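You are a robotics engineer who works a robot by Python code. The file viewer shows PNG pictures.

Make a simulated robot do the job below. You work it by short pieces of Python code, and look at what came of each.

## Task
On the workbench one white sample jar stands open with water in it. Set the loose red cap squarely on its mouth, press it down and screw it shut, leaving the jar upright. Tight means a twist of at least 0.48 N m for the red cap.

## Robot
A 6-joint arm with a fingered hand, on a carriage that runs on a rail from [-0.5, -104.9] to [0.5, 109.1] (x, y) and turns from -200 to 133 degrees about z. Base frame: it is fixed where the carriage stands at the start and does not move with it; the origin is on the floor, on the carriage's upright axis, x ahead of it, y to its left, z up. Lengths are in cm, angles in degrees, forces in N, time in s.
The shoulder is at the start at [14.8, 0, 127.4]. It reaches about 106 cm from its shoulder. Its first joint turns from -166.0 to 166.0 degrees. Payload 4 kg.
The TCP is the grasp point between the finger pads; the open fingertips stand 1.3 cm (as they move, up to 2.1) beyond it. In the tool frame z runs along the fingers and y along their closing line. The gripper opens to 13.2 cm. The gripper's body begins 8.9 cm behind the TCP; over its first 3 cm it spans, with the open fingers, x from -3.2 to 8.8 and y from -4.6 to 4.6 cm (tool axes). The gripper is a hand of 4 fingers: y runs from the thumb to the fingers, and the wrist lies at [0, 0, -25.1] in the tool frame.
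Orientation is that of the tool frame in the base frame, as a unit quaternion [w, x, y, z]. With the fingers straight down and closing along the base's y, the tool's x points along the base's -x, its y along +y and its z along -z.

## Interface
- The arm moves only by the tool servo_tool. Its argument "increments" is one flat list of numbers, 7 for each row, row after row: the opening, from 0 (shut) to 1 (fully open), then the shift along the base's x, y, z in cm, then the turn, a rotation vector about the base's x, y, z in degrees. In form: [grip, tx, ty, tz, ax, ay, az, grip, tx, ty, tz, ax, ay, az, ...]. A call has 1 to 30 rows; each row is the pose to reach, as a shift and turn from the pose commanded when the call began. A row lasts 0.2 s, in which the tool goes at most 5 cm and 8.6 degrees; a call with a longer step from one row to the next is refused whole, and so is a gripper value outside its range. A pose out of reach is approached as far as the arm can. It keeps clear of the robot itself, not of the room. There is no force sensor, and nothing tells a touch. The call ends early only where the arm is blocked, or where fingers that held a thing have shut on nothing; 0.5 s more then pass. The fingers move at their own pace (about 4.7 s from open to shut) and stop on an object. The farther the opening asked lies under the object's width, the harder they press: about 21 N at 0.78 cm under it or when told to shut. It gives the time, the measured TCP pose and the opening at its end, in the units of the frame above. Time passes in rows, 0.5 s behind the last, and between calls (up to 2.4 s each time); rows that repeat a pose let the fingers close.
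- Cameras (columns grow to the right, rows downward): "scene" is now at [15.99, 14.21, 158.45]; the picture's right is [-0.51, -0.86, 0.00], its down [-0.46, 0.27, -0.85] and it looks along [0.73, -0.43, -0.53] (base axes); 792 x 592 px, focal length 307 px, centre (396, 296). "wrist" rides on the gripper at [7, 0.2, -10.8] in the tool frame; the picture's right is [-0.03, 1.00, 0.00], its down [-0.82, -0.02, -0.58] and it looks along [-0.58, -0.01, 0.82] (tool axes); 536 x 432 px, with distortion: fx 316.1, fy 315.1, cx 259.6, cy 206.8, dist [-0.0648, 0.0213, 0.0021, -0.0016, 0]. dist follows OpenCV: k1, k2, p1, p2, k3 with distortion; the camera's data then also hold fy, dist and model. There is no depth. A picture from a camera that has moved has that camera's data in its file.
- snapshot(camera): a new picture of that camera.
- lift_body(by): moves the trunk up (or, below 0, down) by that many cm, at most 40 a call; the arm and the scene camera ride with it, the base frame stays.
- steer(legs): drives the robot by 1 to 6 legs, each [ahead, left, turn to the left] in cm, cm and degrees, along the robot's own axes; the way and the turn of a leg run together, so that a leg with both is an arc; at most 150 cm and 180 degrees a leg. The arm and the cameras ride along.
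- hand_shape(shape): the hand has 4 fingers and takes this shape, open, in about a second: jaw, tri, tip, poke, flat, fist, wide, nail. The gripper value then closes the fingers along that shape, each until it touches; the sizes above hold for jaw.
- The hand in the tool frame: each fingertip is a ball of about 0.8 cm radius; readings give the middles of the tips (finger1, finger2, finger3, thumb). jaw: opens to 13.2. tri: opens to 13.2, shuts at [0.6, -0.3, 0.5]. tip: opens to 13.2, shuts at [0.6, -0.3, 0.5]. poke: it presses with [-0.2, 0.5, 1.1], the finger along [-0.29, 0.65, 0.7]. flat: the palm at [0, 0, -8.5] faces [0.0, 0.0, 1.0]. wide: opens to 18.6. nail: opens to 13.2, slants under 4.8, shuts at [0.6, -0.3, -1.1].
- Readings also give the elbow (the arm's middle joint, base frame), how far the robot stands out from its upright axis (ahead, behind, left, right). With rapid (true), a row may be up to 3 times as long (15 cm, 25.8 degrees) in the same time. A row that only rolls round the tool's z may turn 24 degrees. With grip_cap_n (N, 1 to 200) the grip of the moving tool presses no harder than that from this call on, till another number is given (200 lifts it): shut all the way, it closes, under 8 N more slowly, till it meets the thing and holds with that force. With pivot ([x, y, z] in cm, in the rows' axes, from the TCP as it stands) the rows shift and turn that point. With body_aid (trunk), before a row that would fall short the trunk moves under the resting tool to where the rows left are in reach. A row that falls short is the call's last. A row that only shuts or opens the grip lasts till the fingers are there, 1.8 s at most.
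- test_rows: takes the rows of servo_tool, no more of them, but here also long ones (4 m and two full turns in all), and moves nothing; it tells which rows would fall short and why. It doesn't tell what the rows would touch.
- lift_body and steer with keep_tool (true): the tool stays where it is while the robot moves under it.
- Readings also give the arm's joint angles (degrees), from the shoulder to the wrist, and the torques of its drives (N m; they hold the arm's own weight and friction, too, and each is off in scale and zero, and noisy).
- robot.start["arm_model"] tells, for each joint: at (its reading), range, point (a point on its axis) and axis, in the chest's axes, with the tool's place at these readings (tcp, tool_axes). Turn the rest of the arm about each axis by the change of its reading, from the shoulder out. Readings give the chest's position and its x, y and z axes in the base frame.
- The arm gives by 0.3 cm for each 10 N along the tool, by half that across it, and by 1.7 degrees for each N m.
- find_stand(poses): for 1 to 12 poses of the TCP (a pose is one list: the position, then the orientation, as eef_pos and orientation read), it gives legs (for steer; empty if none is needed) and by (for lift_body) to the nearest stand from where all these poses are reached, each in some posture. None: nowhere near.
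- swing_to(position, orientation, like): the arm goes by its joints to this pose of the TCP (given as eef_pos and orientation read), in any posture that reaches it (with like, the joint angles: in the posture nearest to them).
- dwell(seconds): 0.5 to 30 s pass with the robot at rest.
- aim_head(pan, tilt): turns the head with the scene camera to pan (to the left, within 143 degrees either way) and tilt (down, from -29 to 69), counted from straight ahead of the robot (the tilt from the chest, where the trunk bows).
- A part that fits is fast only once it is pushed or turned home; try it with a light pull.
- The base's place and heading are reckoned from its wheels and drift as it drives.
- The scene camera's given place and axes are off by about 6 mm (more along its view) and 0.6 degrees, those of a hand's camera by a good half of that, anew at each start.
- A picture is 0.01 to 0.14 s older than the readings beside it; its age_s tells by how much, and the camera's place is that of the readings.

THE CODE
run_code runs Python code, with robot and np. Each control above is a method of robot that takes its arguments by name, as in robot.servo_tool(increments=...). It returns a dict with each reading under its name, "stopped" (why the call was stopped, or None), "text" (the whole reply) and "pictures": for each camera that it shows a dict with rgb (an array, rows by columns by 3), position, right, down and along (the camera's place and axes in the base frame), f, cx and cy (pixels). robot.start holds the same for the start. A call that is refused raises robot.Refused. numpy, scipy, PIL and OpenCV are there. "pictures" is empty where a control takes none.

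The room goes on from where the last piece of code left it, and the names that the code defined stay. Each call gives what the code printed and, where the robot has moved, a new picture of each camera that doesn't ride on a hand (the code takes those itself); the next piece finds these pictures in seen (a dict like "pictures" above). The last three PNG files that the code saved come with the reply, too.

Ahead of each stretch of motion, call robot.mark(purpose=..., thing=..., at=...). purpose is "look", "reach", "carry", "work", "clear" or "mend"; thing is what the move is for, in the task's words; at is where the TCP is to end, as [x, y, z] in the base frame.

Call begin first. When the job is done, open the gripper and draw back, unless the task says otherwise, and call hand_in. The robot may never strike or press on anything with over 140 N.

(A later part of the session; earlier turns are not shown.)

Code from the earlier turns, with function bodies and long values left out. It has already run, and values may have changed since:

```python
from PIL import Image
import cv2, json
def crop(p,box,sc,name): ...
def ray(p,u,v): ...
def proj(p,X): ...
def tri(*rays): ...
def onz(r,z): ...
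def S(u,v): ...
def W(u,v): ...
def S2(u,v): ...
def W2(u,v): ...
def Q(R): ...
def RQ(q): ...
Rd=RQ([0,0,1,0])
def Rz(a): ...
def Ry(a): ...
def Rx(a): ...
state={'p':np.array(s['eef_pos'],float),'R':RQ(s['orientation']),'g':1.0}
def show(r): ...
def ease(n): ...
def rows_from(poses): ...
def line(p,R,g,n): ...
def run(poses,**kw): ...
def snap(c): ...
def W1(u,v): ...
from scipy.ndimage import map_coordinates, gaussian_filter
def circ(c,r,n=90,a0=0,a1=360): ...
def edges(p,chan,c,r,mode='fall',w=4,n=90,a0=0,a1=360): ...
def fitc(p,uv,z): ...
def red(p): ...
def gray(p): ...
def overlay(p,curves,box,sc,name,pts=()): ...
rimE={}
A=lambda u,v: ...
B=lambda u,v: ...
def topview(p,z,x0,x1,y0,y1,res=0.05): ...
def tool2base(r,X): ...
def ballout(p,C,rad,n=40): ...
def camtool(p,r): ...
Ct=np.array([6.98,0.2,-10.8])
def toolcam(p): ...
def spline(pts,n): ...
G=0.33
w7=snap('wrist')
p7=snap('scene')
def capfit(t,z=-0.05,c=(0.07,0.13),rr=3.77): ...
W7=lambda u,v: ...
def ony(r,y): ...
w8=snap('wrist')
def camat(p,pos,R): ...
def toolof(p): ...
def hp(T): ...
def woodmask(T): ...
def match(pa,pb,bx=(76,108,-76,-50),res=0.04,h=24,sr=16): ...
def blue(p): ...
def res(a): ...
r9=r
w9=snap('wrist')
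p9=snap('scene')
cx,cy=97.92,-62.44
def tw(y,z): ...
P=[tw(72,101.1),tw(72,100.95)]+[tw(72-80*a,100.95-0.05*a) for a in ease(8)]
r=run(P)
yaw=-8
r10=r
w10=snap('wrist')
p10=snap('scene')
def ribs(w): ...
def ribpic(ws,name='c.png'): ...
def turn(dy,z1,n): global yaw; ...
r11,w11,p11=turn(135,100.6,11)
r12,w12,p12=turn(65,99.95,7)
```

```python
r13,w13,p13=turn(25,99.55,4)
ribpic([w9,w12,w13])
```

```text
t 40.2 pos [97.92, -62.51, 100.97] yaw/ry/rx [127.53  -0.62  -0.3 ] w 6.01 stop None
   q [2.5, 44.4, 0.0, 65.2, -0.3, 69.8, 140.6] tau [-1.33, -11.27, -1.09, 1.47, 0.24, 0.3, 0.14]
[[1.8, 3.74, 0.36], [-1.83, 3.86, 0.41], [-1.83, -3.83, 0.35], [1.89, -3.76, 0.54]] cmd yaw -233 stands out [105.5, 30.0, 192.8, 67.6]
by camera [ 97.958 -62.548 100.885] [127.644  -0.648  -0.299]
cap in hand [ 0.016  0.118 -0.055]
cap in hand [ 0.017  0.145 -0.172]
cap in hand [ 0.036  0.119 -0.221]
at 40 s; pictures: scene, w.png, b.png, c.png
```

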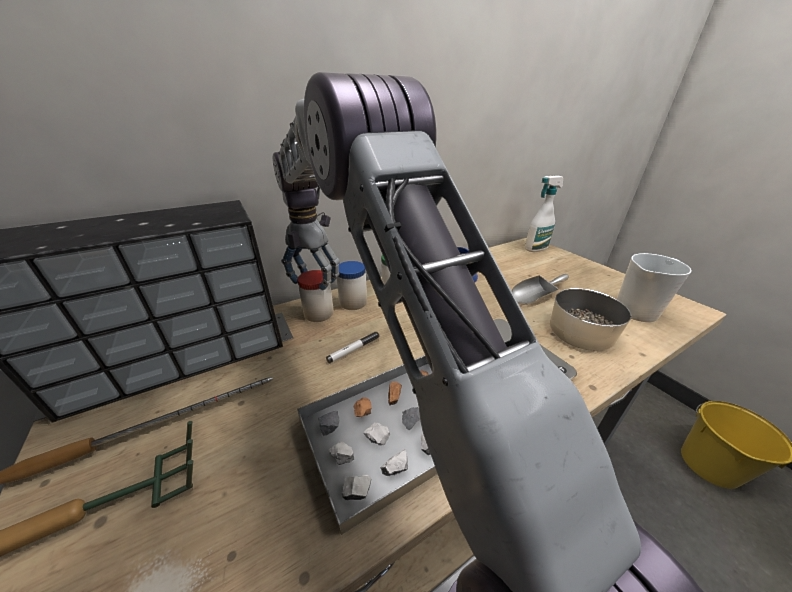

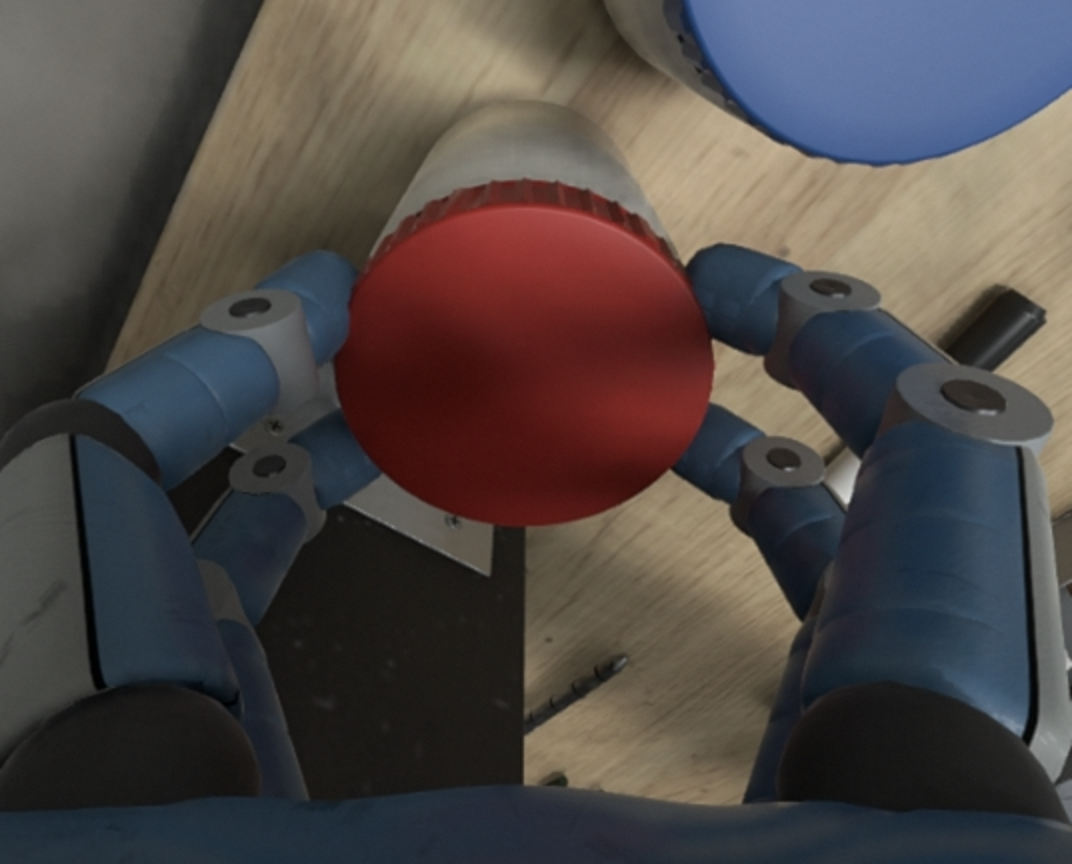

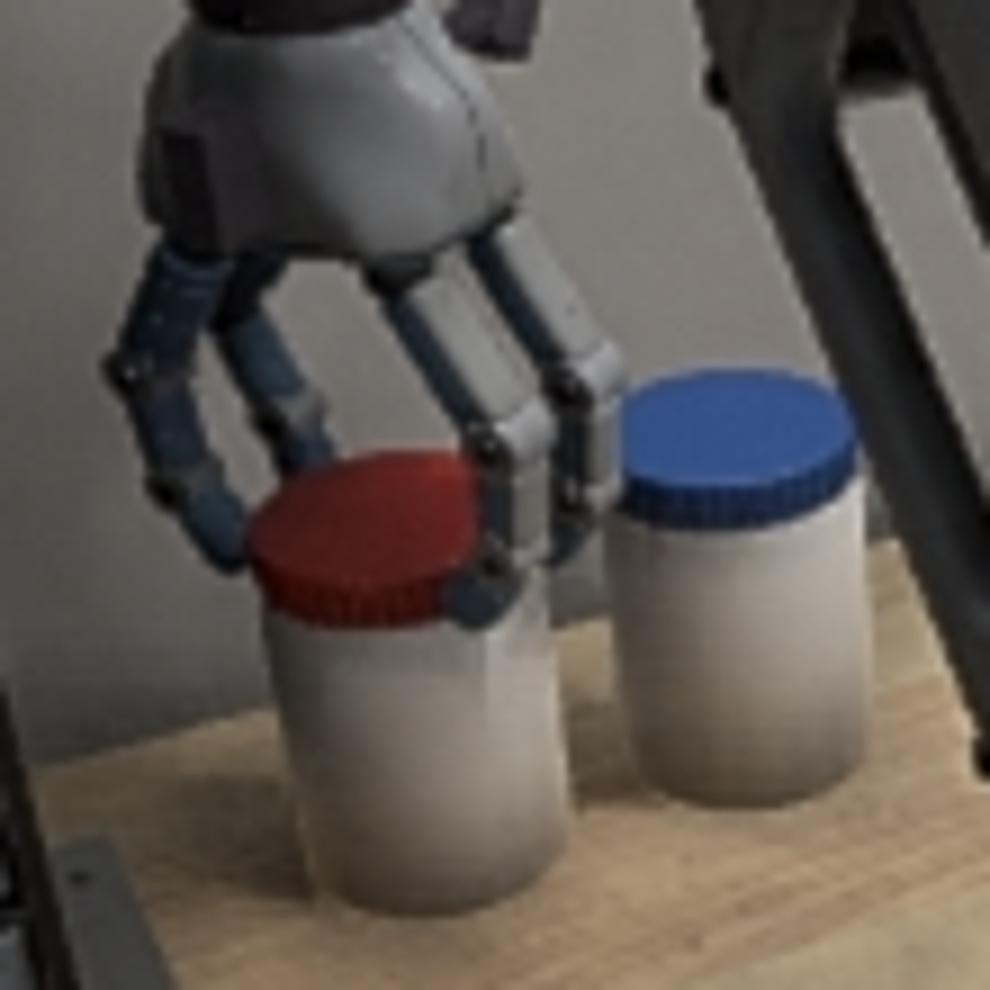

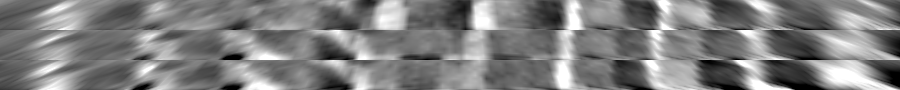

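```python
def avgsnap(c,n=8):
    ps=[snap(c) for _ in range(n)]; q=dict(ps[0]); st=np.array([np.asarray(p['rgb']).astype(float) for p in ps]); q['rgb']=st.mean(0); q['sd']=st.std(0).mean(); return q
w13a=avgsnap('wrist',10); print('noise',w13a['sd'])
def enh(w,box=(180,40,350,130),sc=3,k=25):
    g=gray(w); a=gaussian_filter(g,0.8)-gaussian_filter(g,3.5)
    a=np.clip(128+a*k,0,255)[box[1]:box[3],box[0]:box[2]]
    return cv2.resize(a,None,fx=sc,fy=sc,interpolation=cv2.INTER_CUBIC).clip(0,255).astype(np.uint8)
Image.fromarray(np.vstack([np.hstack([enh(w9),enh(w10)]),np.hstack([enh(w11),enh(w12)]),np.hstack([enh(w13),enh(w13a)])])).save('a.png')
for nm,p in (('9',p9),('10',p10),('11',p11),('12',p12),('13',p13)):
    a=red(p)[262:278,313:316].mean(1); b=gray(p)[284:296,313:317].mean(1); bb=blue(p)[255:268,349:354].mean(1)
    def half(a):
        a=(a-a[:2].mean())/(a[-3:].mean()-a[:2].mean()); i=np.argmax(a>.5); return i-1+(.5-a[i-1])/(a[i]-a[i-1])
    print(nm,'cap top row',262+half(a),'cap bottom row',284+half(b),'blue',255+half(bb))
for w in (w12,w13):
    t=toolcam(w); pos,R=toolof(w); c=R.inv().apply(np.array([98.14,-72.67,101.1])-pos)
    ang=np.degrees(np.arctan2(c[1]-Ct[1],c[0]-Ct[0]))
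    uv=edges(t,blue(t),c,3.75,w=7,a0=ang-80,a1=ang+80); uv=uv[(uv[:,0]<528)&(uv[:,1]>8)]
    print(c,len(uv),fitc(t,uv,c[2]))
```

```text
noise 4.541088309670936
9 cap top row 271.828431372549 cap bottom row 288.65060028248587 blue 260.49897750511246
10 cap top row 269.28125 cap bottom row 288.6462110646211 blue 260.4691358024691
11 cap top row 269.5650684931507 cap bottom row 289.3526891252955 blue 260.5071574642127
12 cap top row 269.85897435897436 cap bottom row 289.4503816793893 blue 260.6405325443787
13 cap top row 269.5529100529101 cap bottom row 289.459323824617 blue 260.64071856287427
[ 4.868  8.857 -0.158] 16 (array([4.839, 9.128, 3.695]), np.float64(0.001515287022342271))
[ 8.128  6.037 -0.16 ] 12 (array([8.321, 6.01 , 3.968]), np.float64(0.0009445479955831892))
at 40 s; pictures: a.png
```

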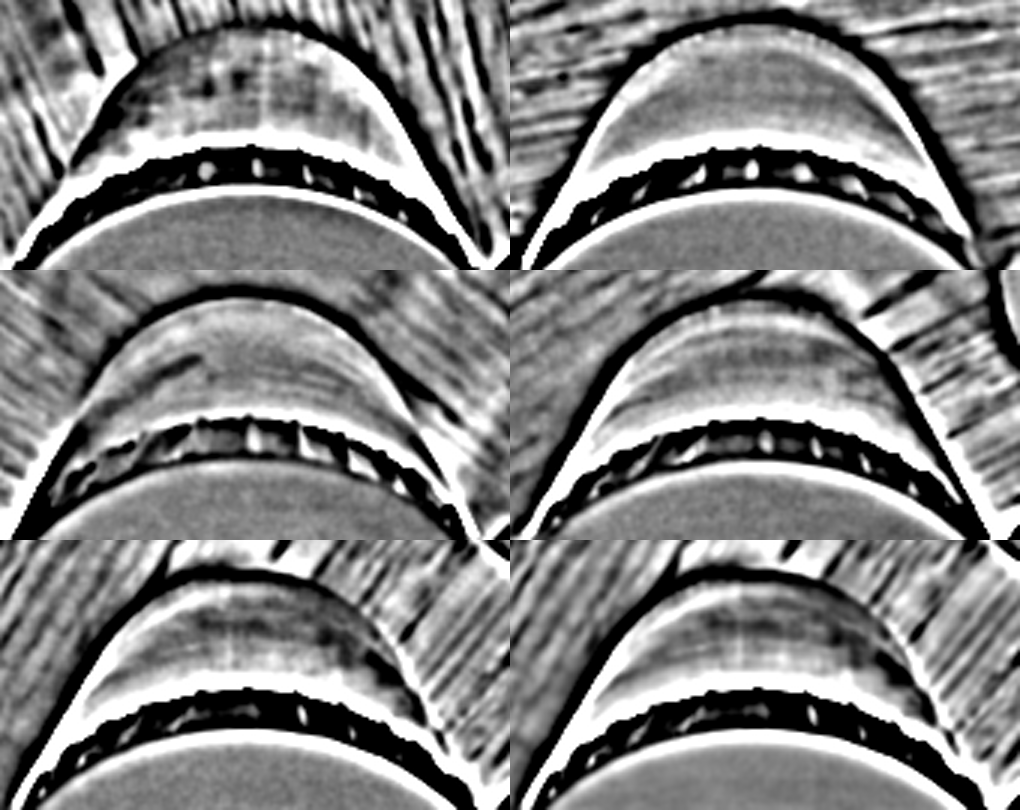

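```python
def unwrap(w,z0=90.3,z1=97.5,rel=False):
    pos,R=toolof(w); a0=np.degrees(np.arctan2(w['position'][1]+62.5,w['position'][0]-97.8))
    rows=[]
    g=gaussian_filter(gray(w),0.6)
    for z in np.linspace(z0,z1,110):
        uv=proj(w,circ([97.78,-62.5,z],3.78,1440,0,360)); rows.append(map_coordinates(g,[uv[:,1],uv[:,0]],order=1))
    a=np.array(rows); a=a/gaussian_filter(a,(14,14),mode=('nearest','wrap'))-1
    d=np.abs((np.arange(1440)/4-a0+180)%360-180); a[:,d>48]=0
    return np.roll(a,-4*190,1)[:,:1080]
Image.fromarray(np.vstack([np.clip(128+unwrap(w)*4500,0,255) for w in (w7,w8,w9,w10,w11,w12,w13a)]).astype(np.uint8)).save('a.png')
ims=[]
for p in (p7,p9,p10,p11,p12,p13):
    ims.append(enh(p,(296,280,338,325),8,25))
Image.fromarray(np.vstack([np.hstack(ims[:3]),np.hstack(ims[3:])])).save('b.png')
```

```text
at 40 s; pictures: a.png, b.png
```

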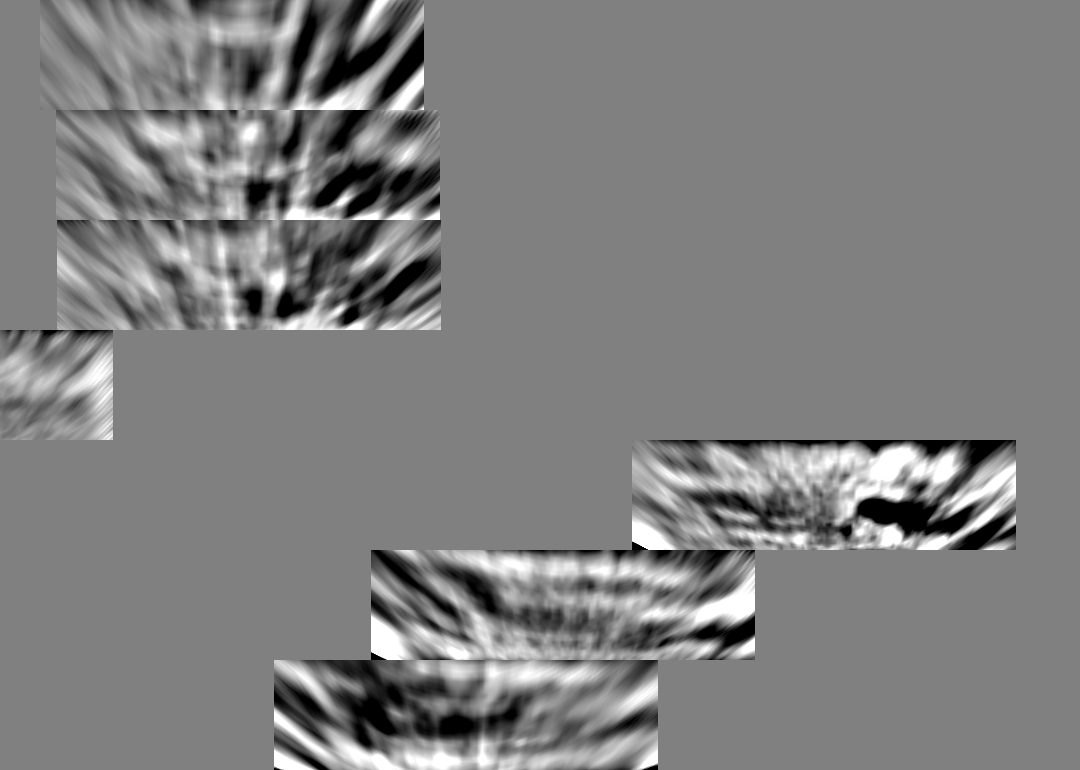

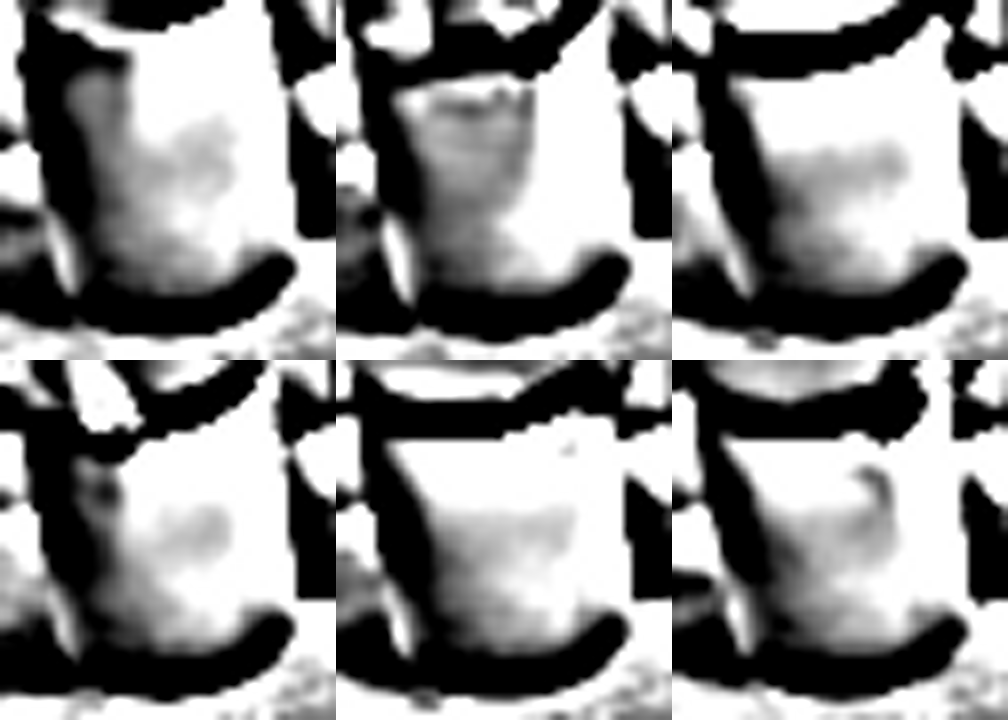

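```python
r14,w14,p14=turn(12,99.55,3)
for i in range(2): show(robot.dwell(seconds=0.5))
ribpic([w9,w13,w14])
```

```text
t 41.1 pos [97.95, -62.42, 100.95] yaw/ry/rx [115.73  -0.29  -0.18] w 5.99 stop None
   q [2.5, 44.7, 0.0, 64.8, -0.2, 70.2, 152.5] tau [-0.61, -10.49, -0.97, 0.35, 0.3, -0.62, 0.13]
[[1.8, 3.74, 0.36], [-1.83, 3.86, 0.41], [-1.83, -3.83, 0.35], [1.78, -3.81, 0.36]] cmd yaw -245 stands out [105.8, 30.0, 192.8, 67.6]
by camera [ 97.963 -62.376 100.825] [115.838  -0.501  -0.187]
t 41.6 pos [97.95, -62.42, 100.95] yaw/ry/rx [115.58  -0.29  -0.18] w 5.99 stop None
   q [2.5, 44.7, 0.0, 64.8, -0.2, 70.2, 152.5] tau [-1.47, -10.81, -1.29, 0.76, 0.22, -0.59, 0.12]
t 42.1 pos [97.95, -62.43, 100.95] yaw/ry/rx [115.58  -0.29  -0.18] w 5.99 stop None
   q [2.5, 44.7, 0.0, 64.8, -0.2, 70.2, 152.5] tau [-1.76, -10.04, -1.24, 0.22, 0.22, -0.6, 0.24]
cap in hand [ 0.016  0.118 -0.055]
cap in hand [ 0.036  0.119 -0.221]
cap in hand [ 0.035  0.125 -0.219]
at 42 s; pictures: scene, w.png, b.png, c.png
```

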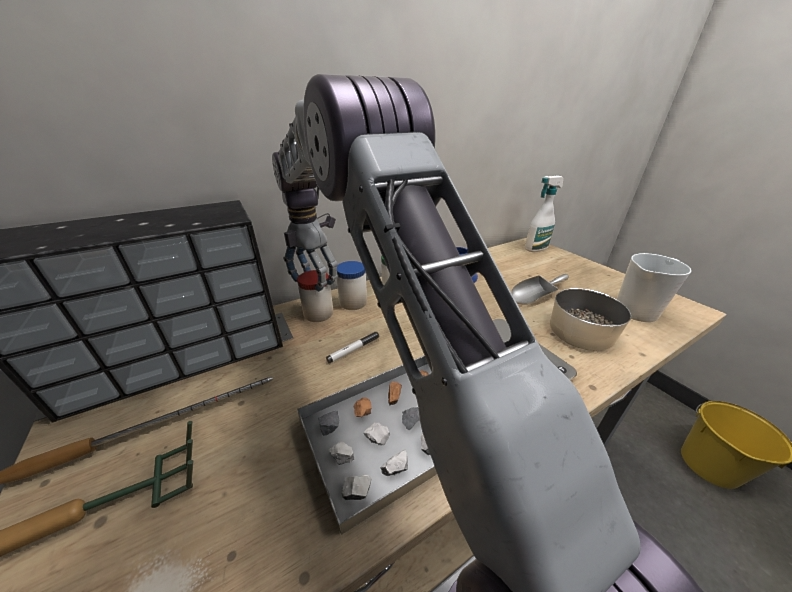

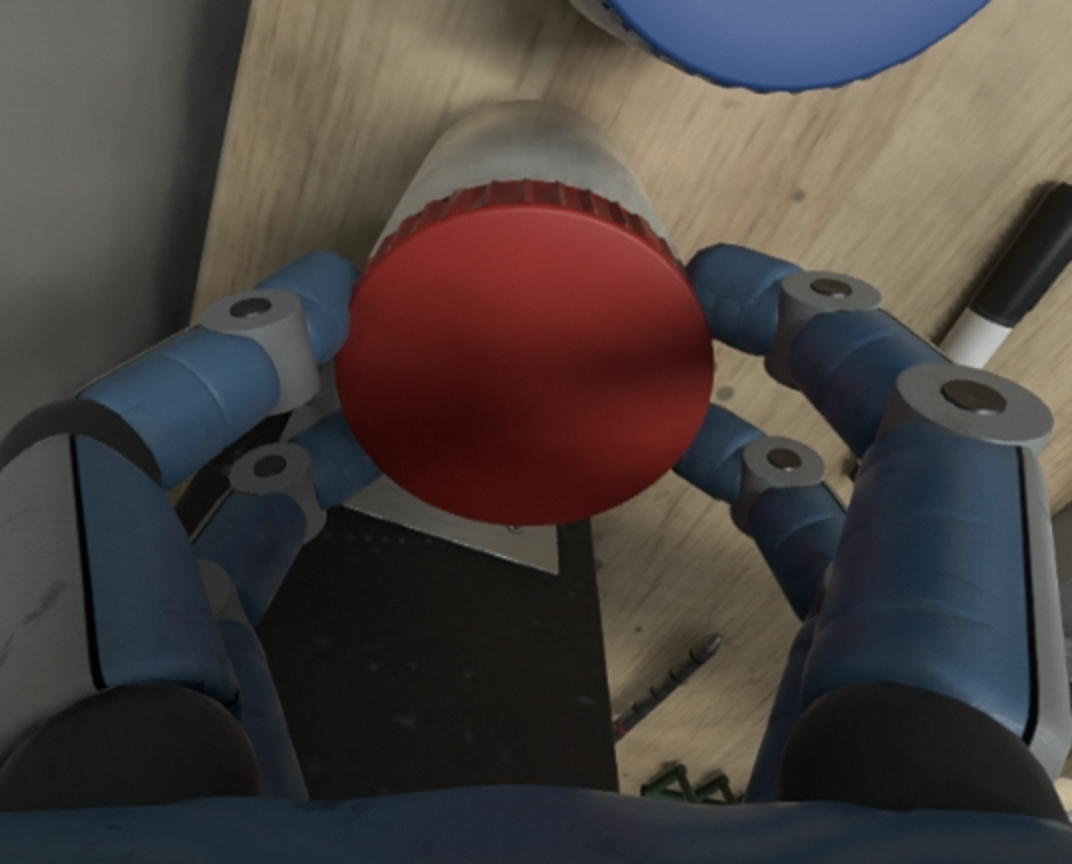

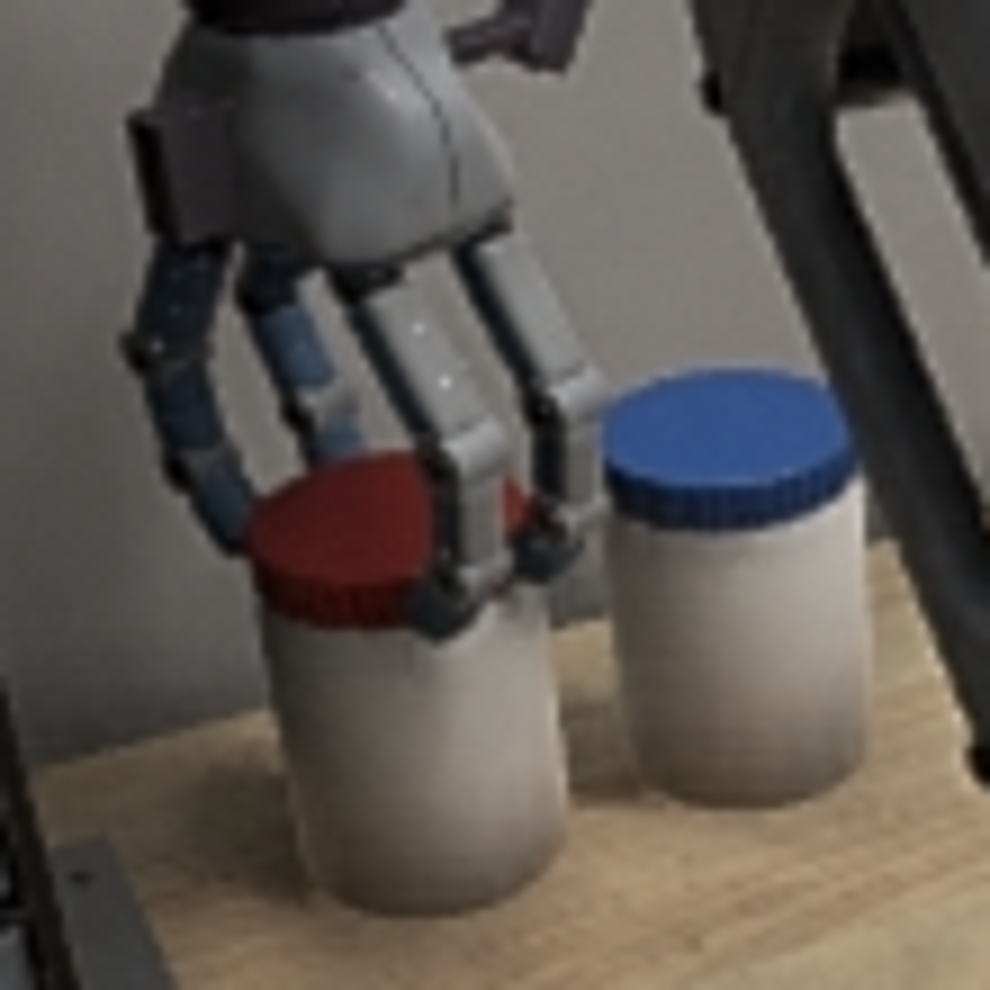

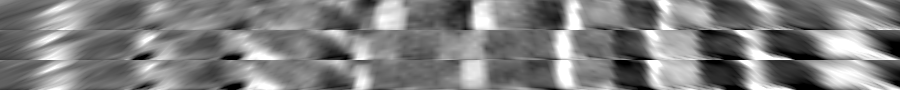

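```python
def press_turn(z1,dy,n1,n2):
    global yaw
    z0=state['p'][2]
    P=[tw(yaw,z0+(z1-z0)*(i+1)/n1) for i in range(n1)]+[tw(yaw-dy*(i+1)/n2,z1) for i in range(n2)]
    r=run(P); yaw-=dy; print(r['fingertips'],'cmd yaw',yaw,yaw%360); print(r['text'])
    w=snap('wrist'); p=snap('scene')
    pos,R=toolof(w); print('by camera',pos,(R*Rd.inv()).as_euler('zyx',degrees=True))
    crop(w,(0,0,536,432),2,'w.png'); crop(p,(270,220,380,330),9,'b.png')
    return r,w,p
r15,w15,p15=press_turn(98.7,8,3,3)
ribpic([w9,w14,w15])
```

```text
t 43.5 pos [98.07, -62.45, 100.9] yaw/ry/rx [107.98  -0.6   -0.15] w 6.01 stop None
   q [2.5, 44.7, 0.0, 65.0, -0.2, 69.7, 160.1] tau [-0.93, -1.6, -1.85, 5.36, 0.47, -0.15, 0.33]
[[1.8, 3.74, 0.36], [-1.83, 3.86, 0.41], [-1.83, -3.83, 0.35], [1.78, -3.81, 0.36]] cmd yaw -253 107
t: 43.5
eef_pos: [98.07, -62.45, 100.9]
orientation: [-0.002, 0.809, -0.588, 0.005]
width: 6.01
shape: jaw
fingertips: [[1.8, 3.74, 0.36], [-1.83, 3.86, 0.41], [-1.83, -3.83, 0.35], [1.78, -3.81, 0.36]]
joint angles: [2.5, 44.7, 0.0, 65.0, -0.2, 69.7, 160.1]
joint torques: [-0.93, -1.6, -1.85, 5.36, 0.47, -0.15, 0.33]
elbow: [61.04, -61.08, 134.83]
joints allow a turn about the tool's z of: [10.0, -330.0]
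trunk travel left (down, up): [-38.9, 23.9]
robot x, y, heading: [-0.47, -60.62, 0.5]
stands out: [105.9, 30.0, 192.8, 67.6]
chest position: [28.38, -60.29, 107.45]
chest axes: [[0.9999, 0.0113, 0.0014], [-0.0113, 0.9999, 0.0], [-0.0014, 0.0, 1.0]]
head pan, tilt: [-30.4, 32.2]
by camera [ 98.096 -62.488 100.747] [108.143  -0.794  -0.226]
cap in hand [ 0.016  0.118 -0.055]
cap in hand [ 0.035  0.125 -0.219]
cap in hand [ 0.     0.122 -0.299]
at 44 s; pictures: scene, w.png, b.png, c.png
```

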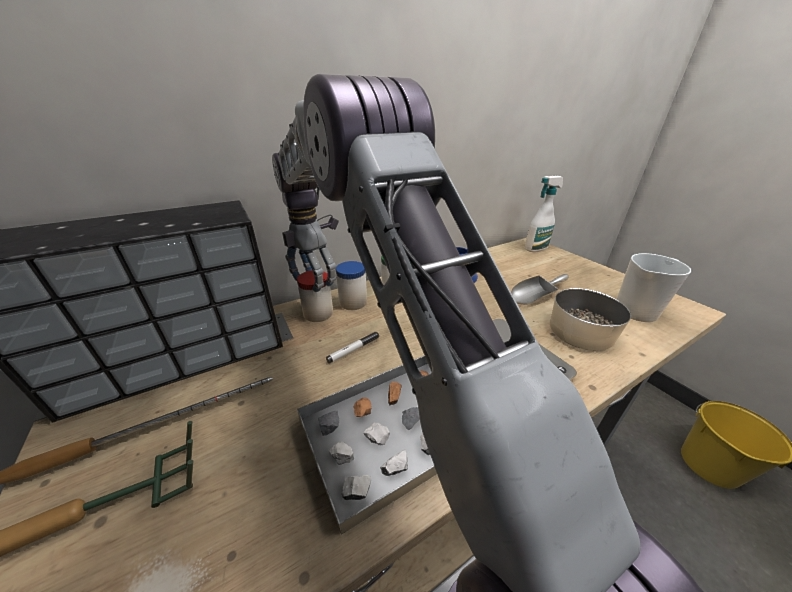

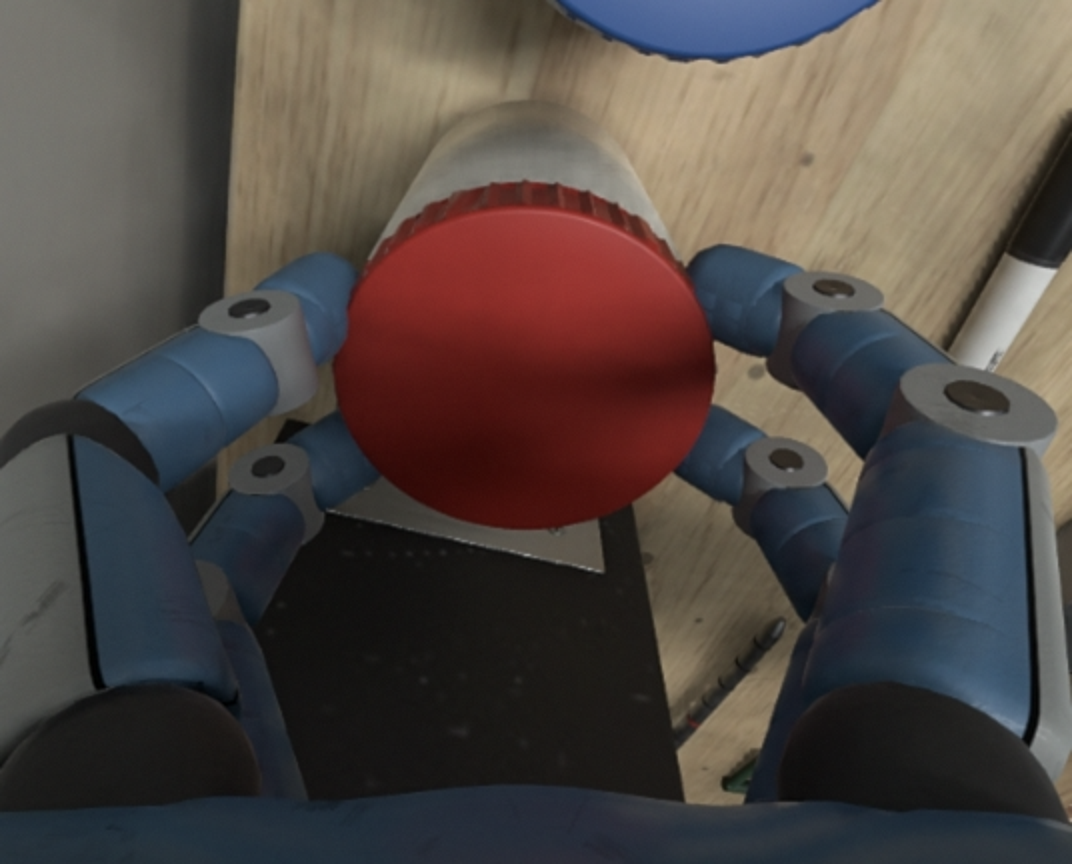

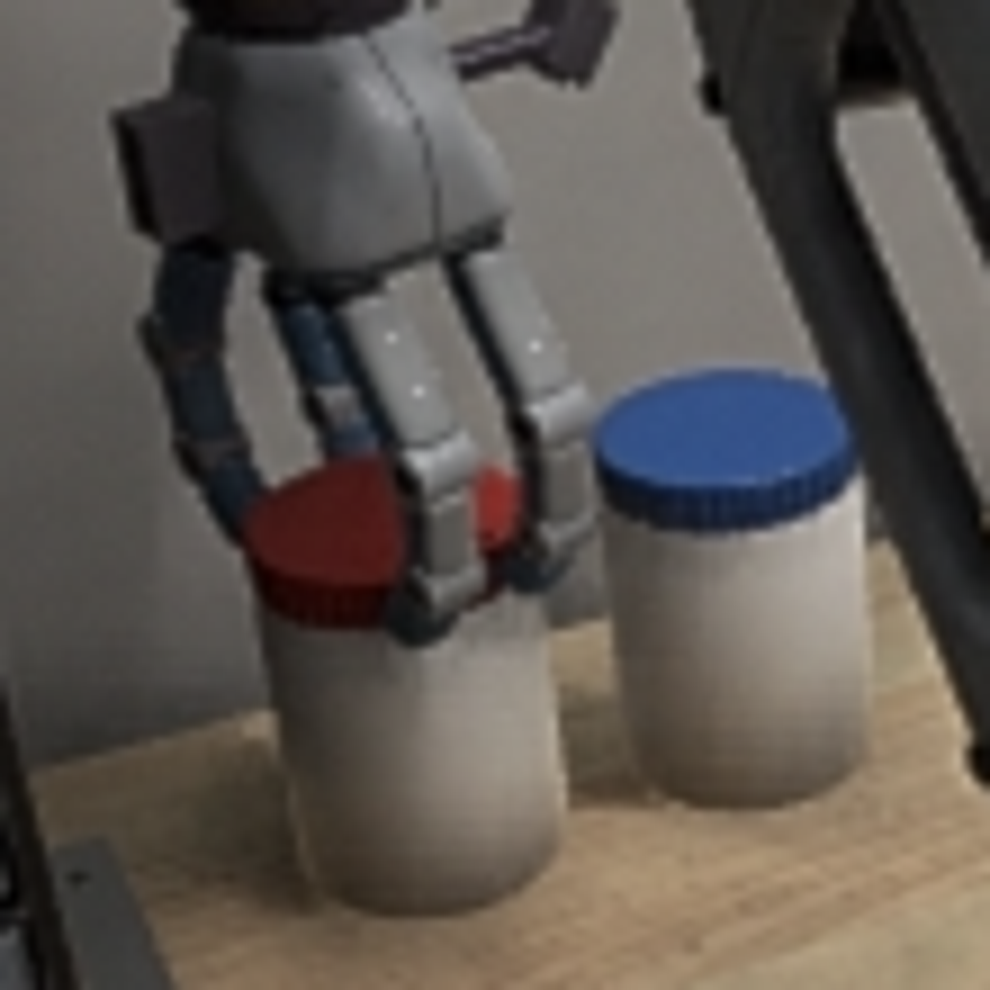

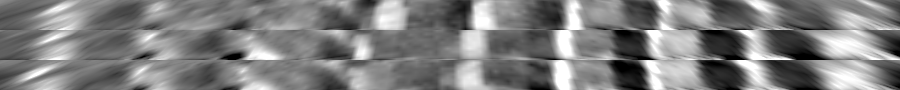

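```python
def bluefit(w,z=101.05):
    c=[98.14,-72.67,z]; rr=3.75
    for it in range(3):
        pr=proj(w,circ(c,rr,180)); ok=(pr[:,0]<528)&(pr[:,1]>7)&(pr[:,0]>7)
        a=np.asarray(w['rgb']).astype(float)
        uv=edges(w,a[...,2]-0.6*a[...,0],c,rr,w=6 if it==0 else 2,n=180)[ok]
        f,e=fitc(w,uv,z); c=[f[0],f[1],z]; rr=f[2]
    return f,e,uv
f,e,uv=bluefit(w12); print(f,e,len(uv))
cz=w12['position'][2]; print('blue top z',cz-(cz-101.05)*3.757/f[2])
pos,R=toolof(w12); print('red top',pos+R.apply(ribs(w12)[0]))
overlay(w12,[circ([f[0],f[1],101.05],f[2])],(336,0,536,190),5,'w.png',uv)
for nm,w,rr_ in (('9',w9,r9),('10',w10,r10),('11',w11,r11),('12',w12,r12),('13',w13,r13),('14',w14,r14),('15',w15,r15)):
    pos,R=toolof(w); c=ribs(w)[0]
    print(nm,'top z',(pos+R.apply(c))[2].round(2),round(rr_['eef_pos'][2]-c[2],2))
ims=[]
for p in (p10,p12,p13,p15):
    ims.append(np.array(Image.fromarray(np.asarray(p['rgb']).astype(np.uint8)).crop((292,255,372,325)).resize((560,490),Image.BICUBIC)))
Image.fromarray(np.vstack([np.hstack(ims[:2]),np.hstack(ims[2:])])).save('b.png')
def cen(ch,box):
    a=ch[box[1]:box[3],box[0]:box[2]].mean(1); a=(a-a[-2:].mean())/(a[:2].mean()-a[-2:].mean()); return box[1]+a.sum()
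for nm,p in (('9',p9),('10',p10),('11',p11),('12',p12),('13',p13),('14',p14),('15',p15)):
    g=np.asarray(p['rgb']).astype(float)[...,1]
    print(nm,[round(cen(g,(u,286,u+2,293)),2) for u in (309,311,313,315)],round(cen(g,(347,275,354,282)),2))
```

```text
[ 98.12  -72.917   3.795] 0.009072012873664104 68
blue top z 101.15870761461184
red top [ 97.836 -62.703 101.11 ]
9 top z 101.34 101.37
10 top z 101.24 101.44
11 top z 101.1 101.25
12 top z 101.11 101.05
13 top z 101.11 101.19
14 top z 101.04 101.17
15 top z 101.05 101.2
9 [np.float64(289.24), np.float64(289.24), np.float64(289.05), np.float64(288.84)] 278.98
10 [np.float64(289.69), np.float64(289.4), np.float64(289.2), np.float64(288.86)] 279.0
11 [np.float64(288.04), np.float64(285.29), np.float64(289.99), np.float64(289.49)] 279.01
12 [np.float64(290.0), np.float64(289.92), np.float64(289.79), np.float64(289.65)] 279.19
13 [np.float64(290.01), np.float64(289.93), np.float64(289.92), np.float64(289.65)] 279.15
14 [np.float64(290.05), np.float64(290.17), np.float64(289.92), np.float64(290.31)] 279.19
15 [np.float64(290.04), np.float64(289.95), np.float64(290.96), np.float64(290.87)] 279.32
at 44 s; pictures: w.png, b.png
```

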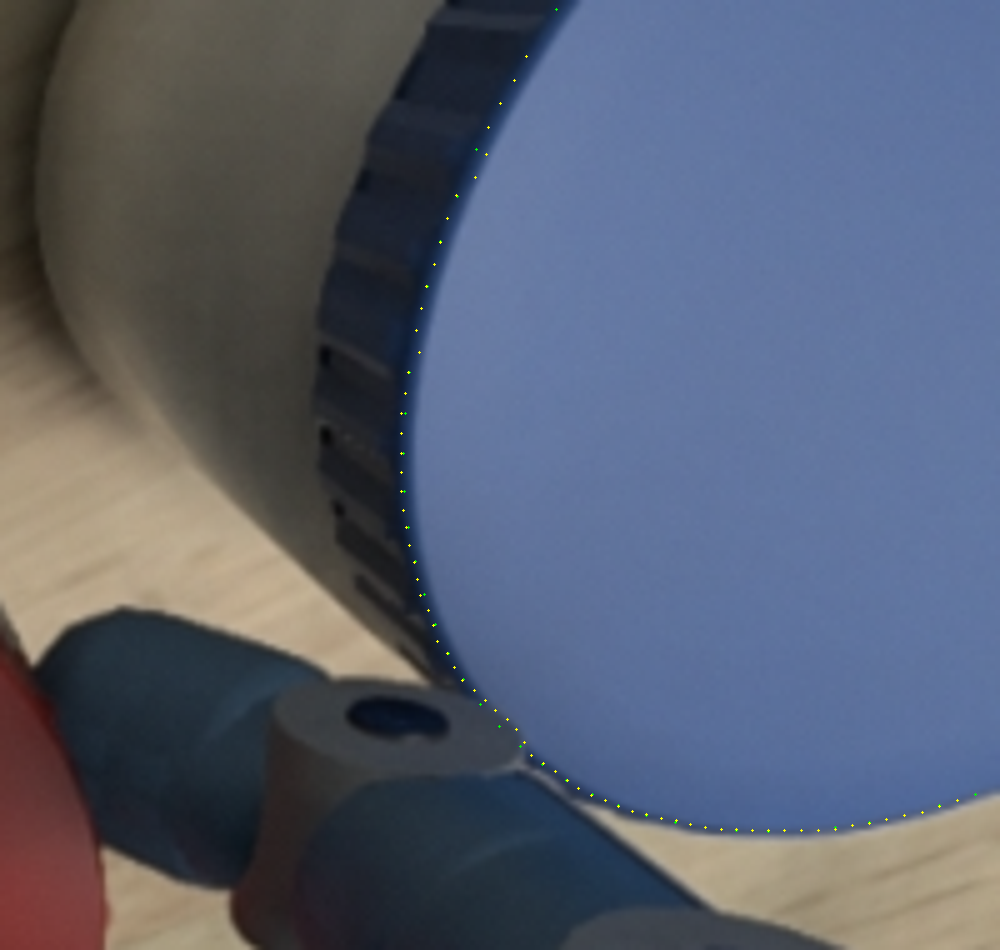

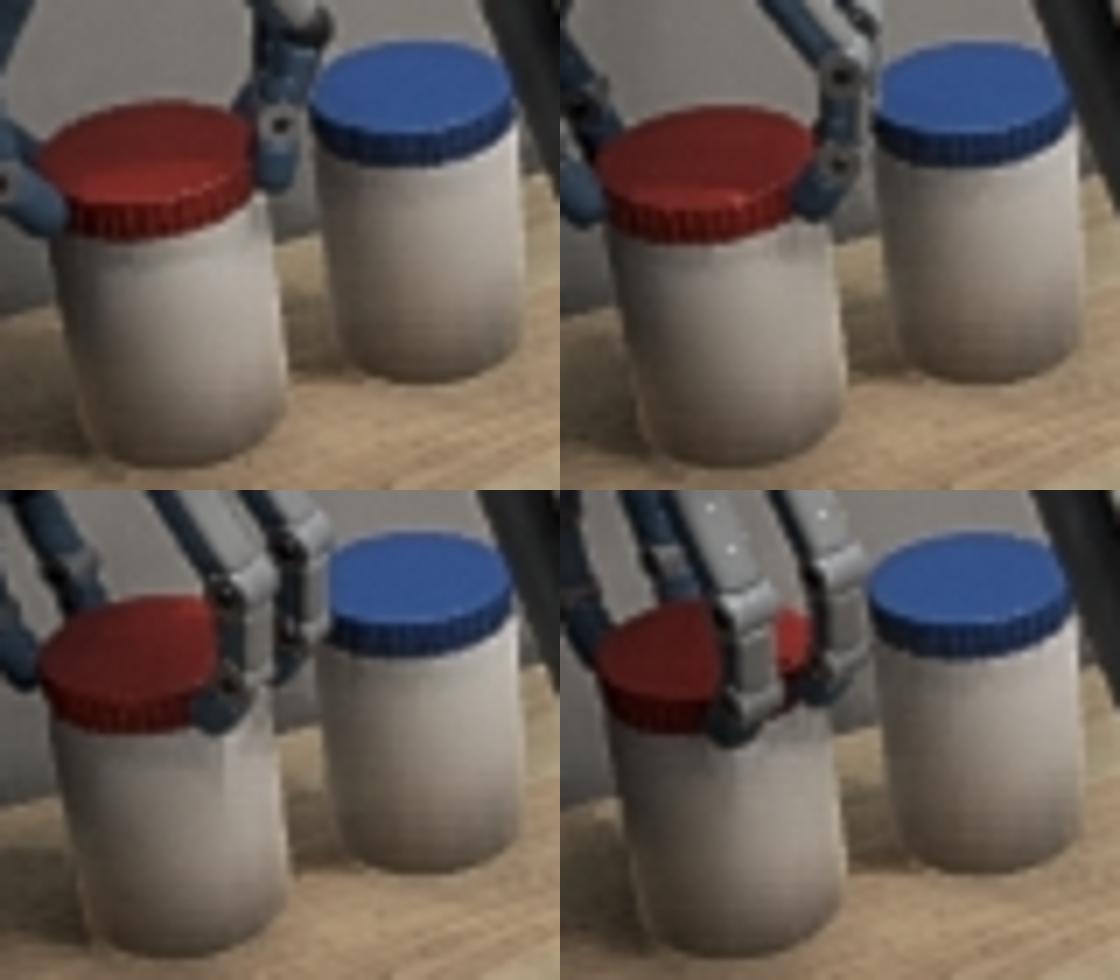

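```python
r16,w16,p16=press_turn(97.8,10,3,4)
ribpic([w9,w15,w16])
```

```text
t 45.3 pos [98.02, -62.45, 100.69] yaw/ry/rx [98.43 -0.86 -0.59] w 6.02 stop None
   q [2.4, 44.8, 0.0, 65.1, -0.5, 69.4, 170.1] tau [-0.87, 8.26, -0.82, 11.38, 0.41, -0.52, 0.46]
[[1.77, 3.79, 0.4], [-1.79, 3.87, 0.34], [-1.82, -3.77, 0.34], [1.78, -3.81, 0.36]] cmd yaw -263 97
t: 45.3
eef_pos: [98.02, -62.45, 100.69]
orientation: [-0.001, 0.757, -0.653, 0.009]
width: 6.02
shape: jaw
fingertips: [[1.77, 3.79, 0.4], [-1.79, 3.87, 0.34], [-1.82, -3.77, 0.34], [1.78, -3.81, 0.36]]
joint angles: [2.4, 44.8, 0.0, 65.1, -0.5, 69.4, 170.1]
joint torques: [-0.87, 8.26, -0.82, 11.38, 0.41, -0.52, 0.46]
elbow: [61.2, -61.22, 134.86]
joints allow a turn about the tool's z of: [0.0, -340.0]
trunk travel left (down, up): [-38.9, 23.9]
robot x, y, heading: [-0.47, -60.62, 0.6]
stands out: [105.7, 30.0, 192.8, 67.6]
chest position: [28.33, -60.27, 107.46]
chest axes: [[0.9999, 0.0115, 0.0019], [-0.0115, 0.9999, -0.0001], [-0.0019, 0.0001, 1.0]]
head pan, tilt: [-30.4, 32.2]
by camera [ 98.011 -62.504 100.553] [98.395 -0.807 -0.468]
cap in hand [ 0.016  0.118 -0.055]
cap in hand [ 0.     0.122 -0.299]
cap in hand [-0.026  0.103 -0.42 ]
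at 45 s; pictures: scene, w.png, b.png, c.png
```

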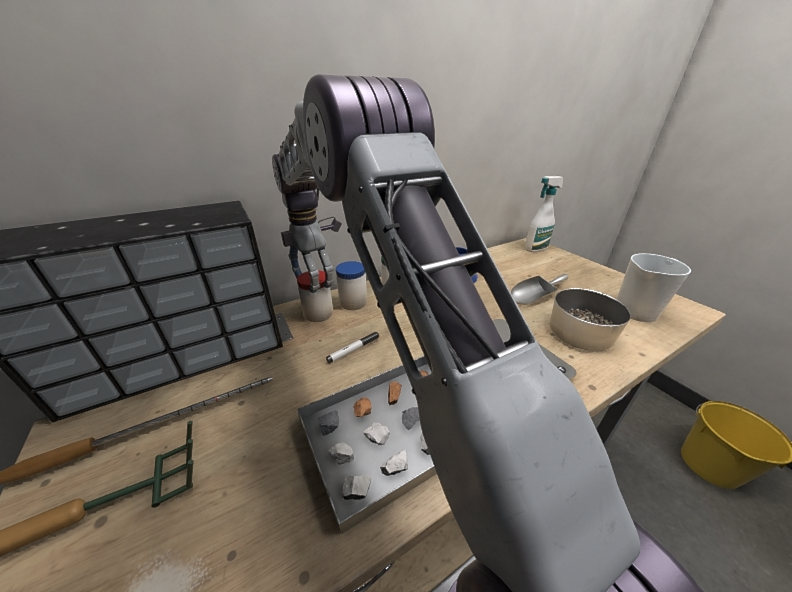

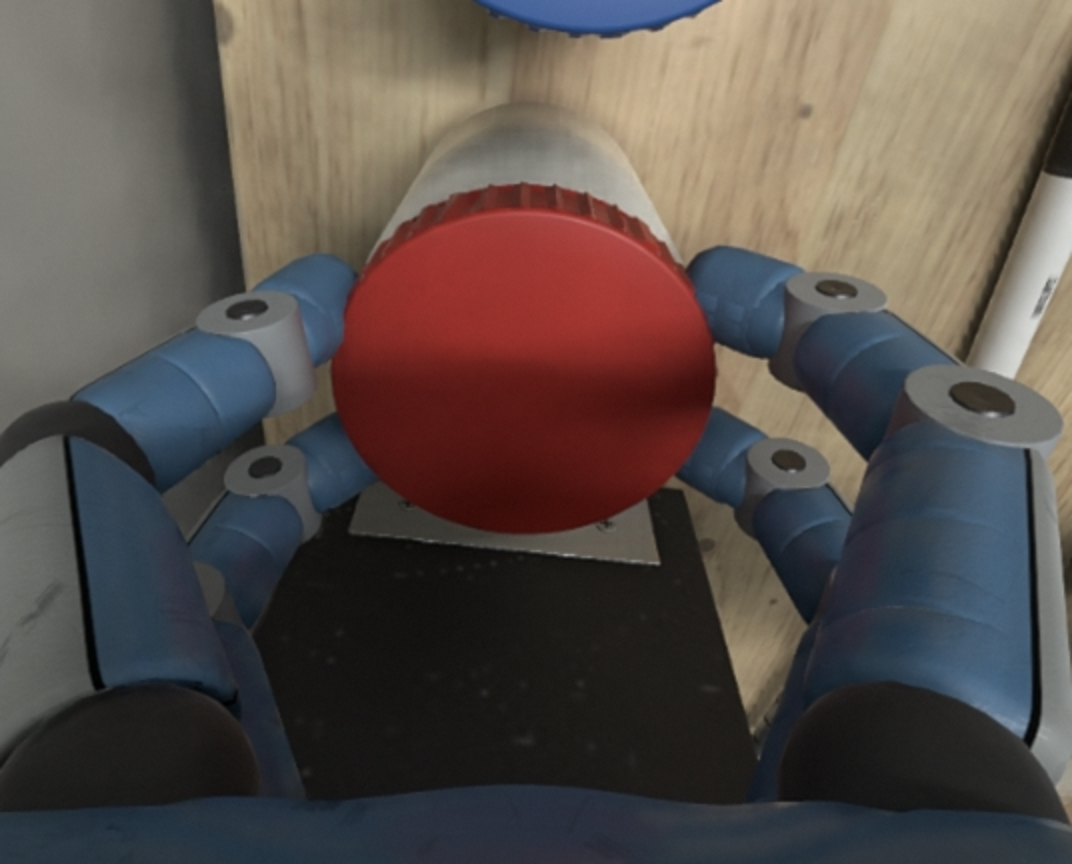

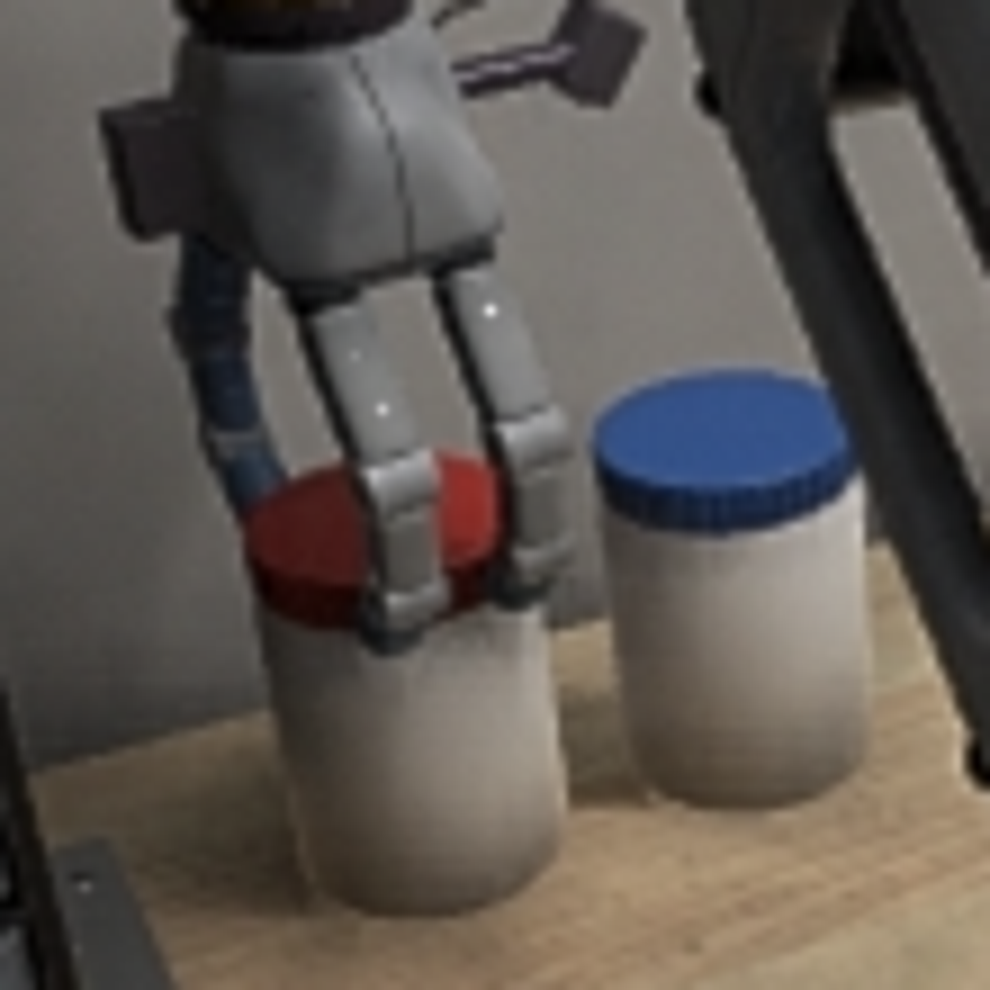

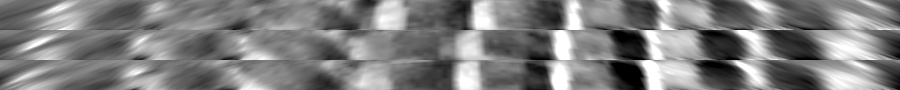

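```python
w16a=avgsnap('wrist',10)
def footprof(w):
    t=toolcam(w); pos,R=toolof(w); z=pos[2]-90.0
    a=np.asarray(w['rgb']).astype(float)
    ch=gaussian_filter((a[...,0]-a[...,2])/(a.sum(2)/3+1),0.5); g=gaussian_filter(np.log(a.mean(2)+1),0.5)
    c=R.inv().apply(np.array([97.8,-62.5,90])-pos)
    ang=np.linspace(-55,55,221); rs=np.linspace(3.2,4.4,121)
    out=[]
    for im in (g,ch):
        M=[]
        for r_ in rs:
            uv=proj(t,np.stack([c[0]+r_*np.cos(np.radians(ang)),c[1]+r_*np.sin(np.radians(ang)),np.full(len(ang),c[2])],1))
            M.append(map_coordinates(im,[uv[:,1],uv[:,0]],order=3))
        out.append(np.gradient(np.array(M),axis=0))
    return ang,rs,out
ws=dict(w9=w9,w10=w10,w11=w11,w12=w12,w13=w13a,w14=w14,w15=w15,w16=w16a)
ims=[];prof={}
for nm,w in ws.items():
    ang,rs,(dg,dc)=footprof(w); prof[nm]=(dg,dc)
    e=np.hstack([np.clip(128+dg*6000,0,255),np.clip(128+dc*15000,0,255)])[::-1]
    ims.append(cv2.resize(e,(1200,121)))
Image.fromarray(np.vstack(ims).astype(np.uint8)).save('a.png')
ims=[np.array(Image.fromarray(np.asarray(w['rgb']).astype(np.uint8)).crop((212,40,316,85)).resize((624,270),Image.BICUBIC)) for w in ws.values()]
Image.fromarray(np.vstack([np.hstack(ims[i:i+2]) for i in range(0,8,2)])).save('b.png')
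X=np.array([onz(ray(w7,*q),100.8) for q in rimE['w7']])[:,:2]-[97.752,-62.528]
an=np.arctan2(X[:,1],X[:,0]); rr_=np.linalg.norm(X,axis=1); rr_-=rr_.mean()
print({n:round(abs((rr_*np.exp(1j*n*an)).mean())*2,4) for n in (12,16,18,20,24,28,32,36,40,48,64)})
```

```text
{12: np.float64(0.0036), 16: np.float64(0.006), 18: np.float64(0.0041), 20: np.float64(0.0037), 24: np.float64(0.0042), 28: np.float64(0.0042), 32: np.float64(0.0026), 36: np.float64(0.0031), 40: np.float64(0.0016), 48: np.float64(0.0003), 64: np.float64(0.0013)}
at 45 s; pictures: a.png, b.png
```

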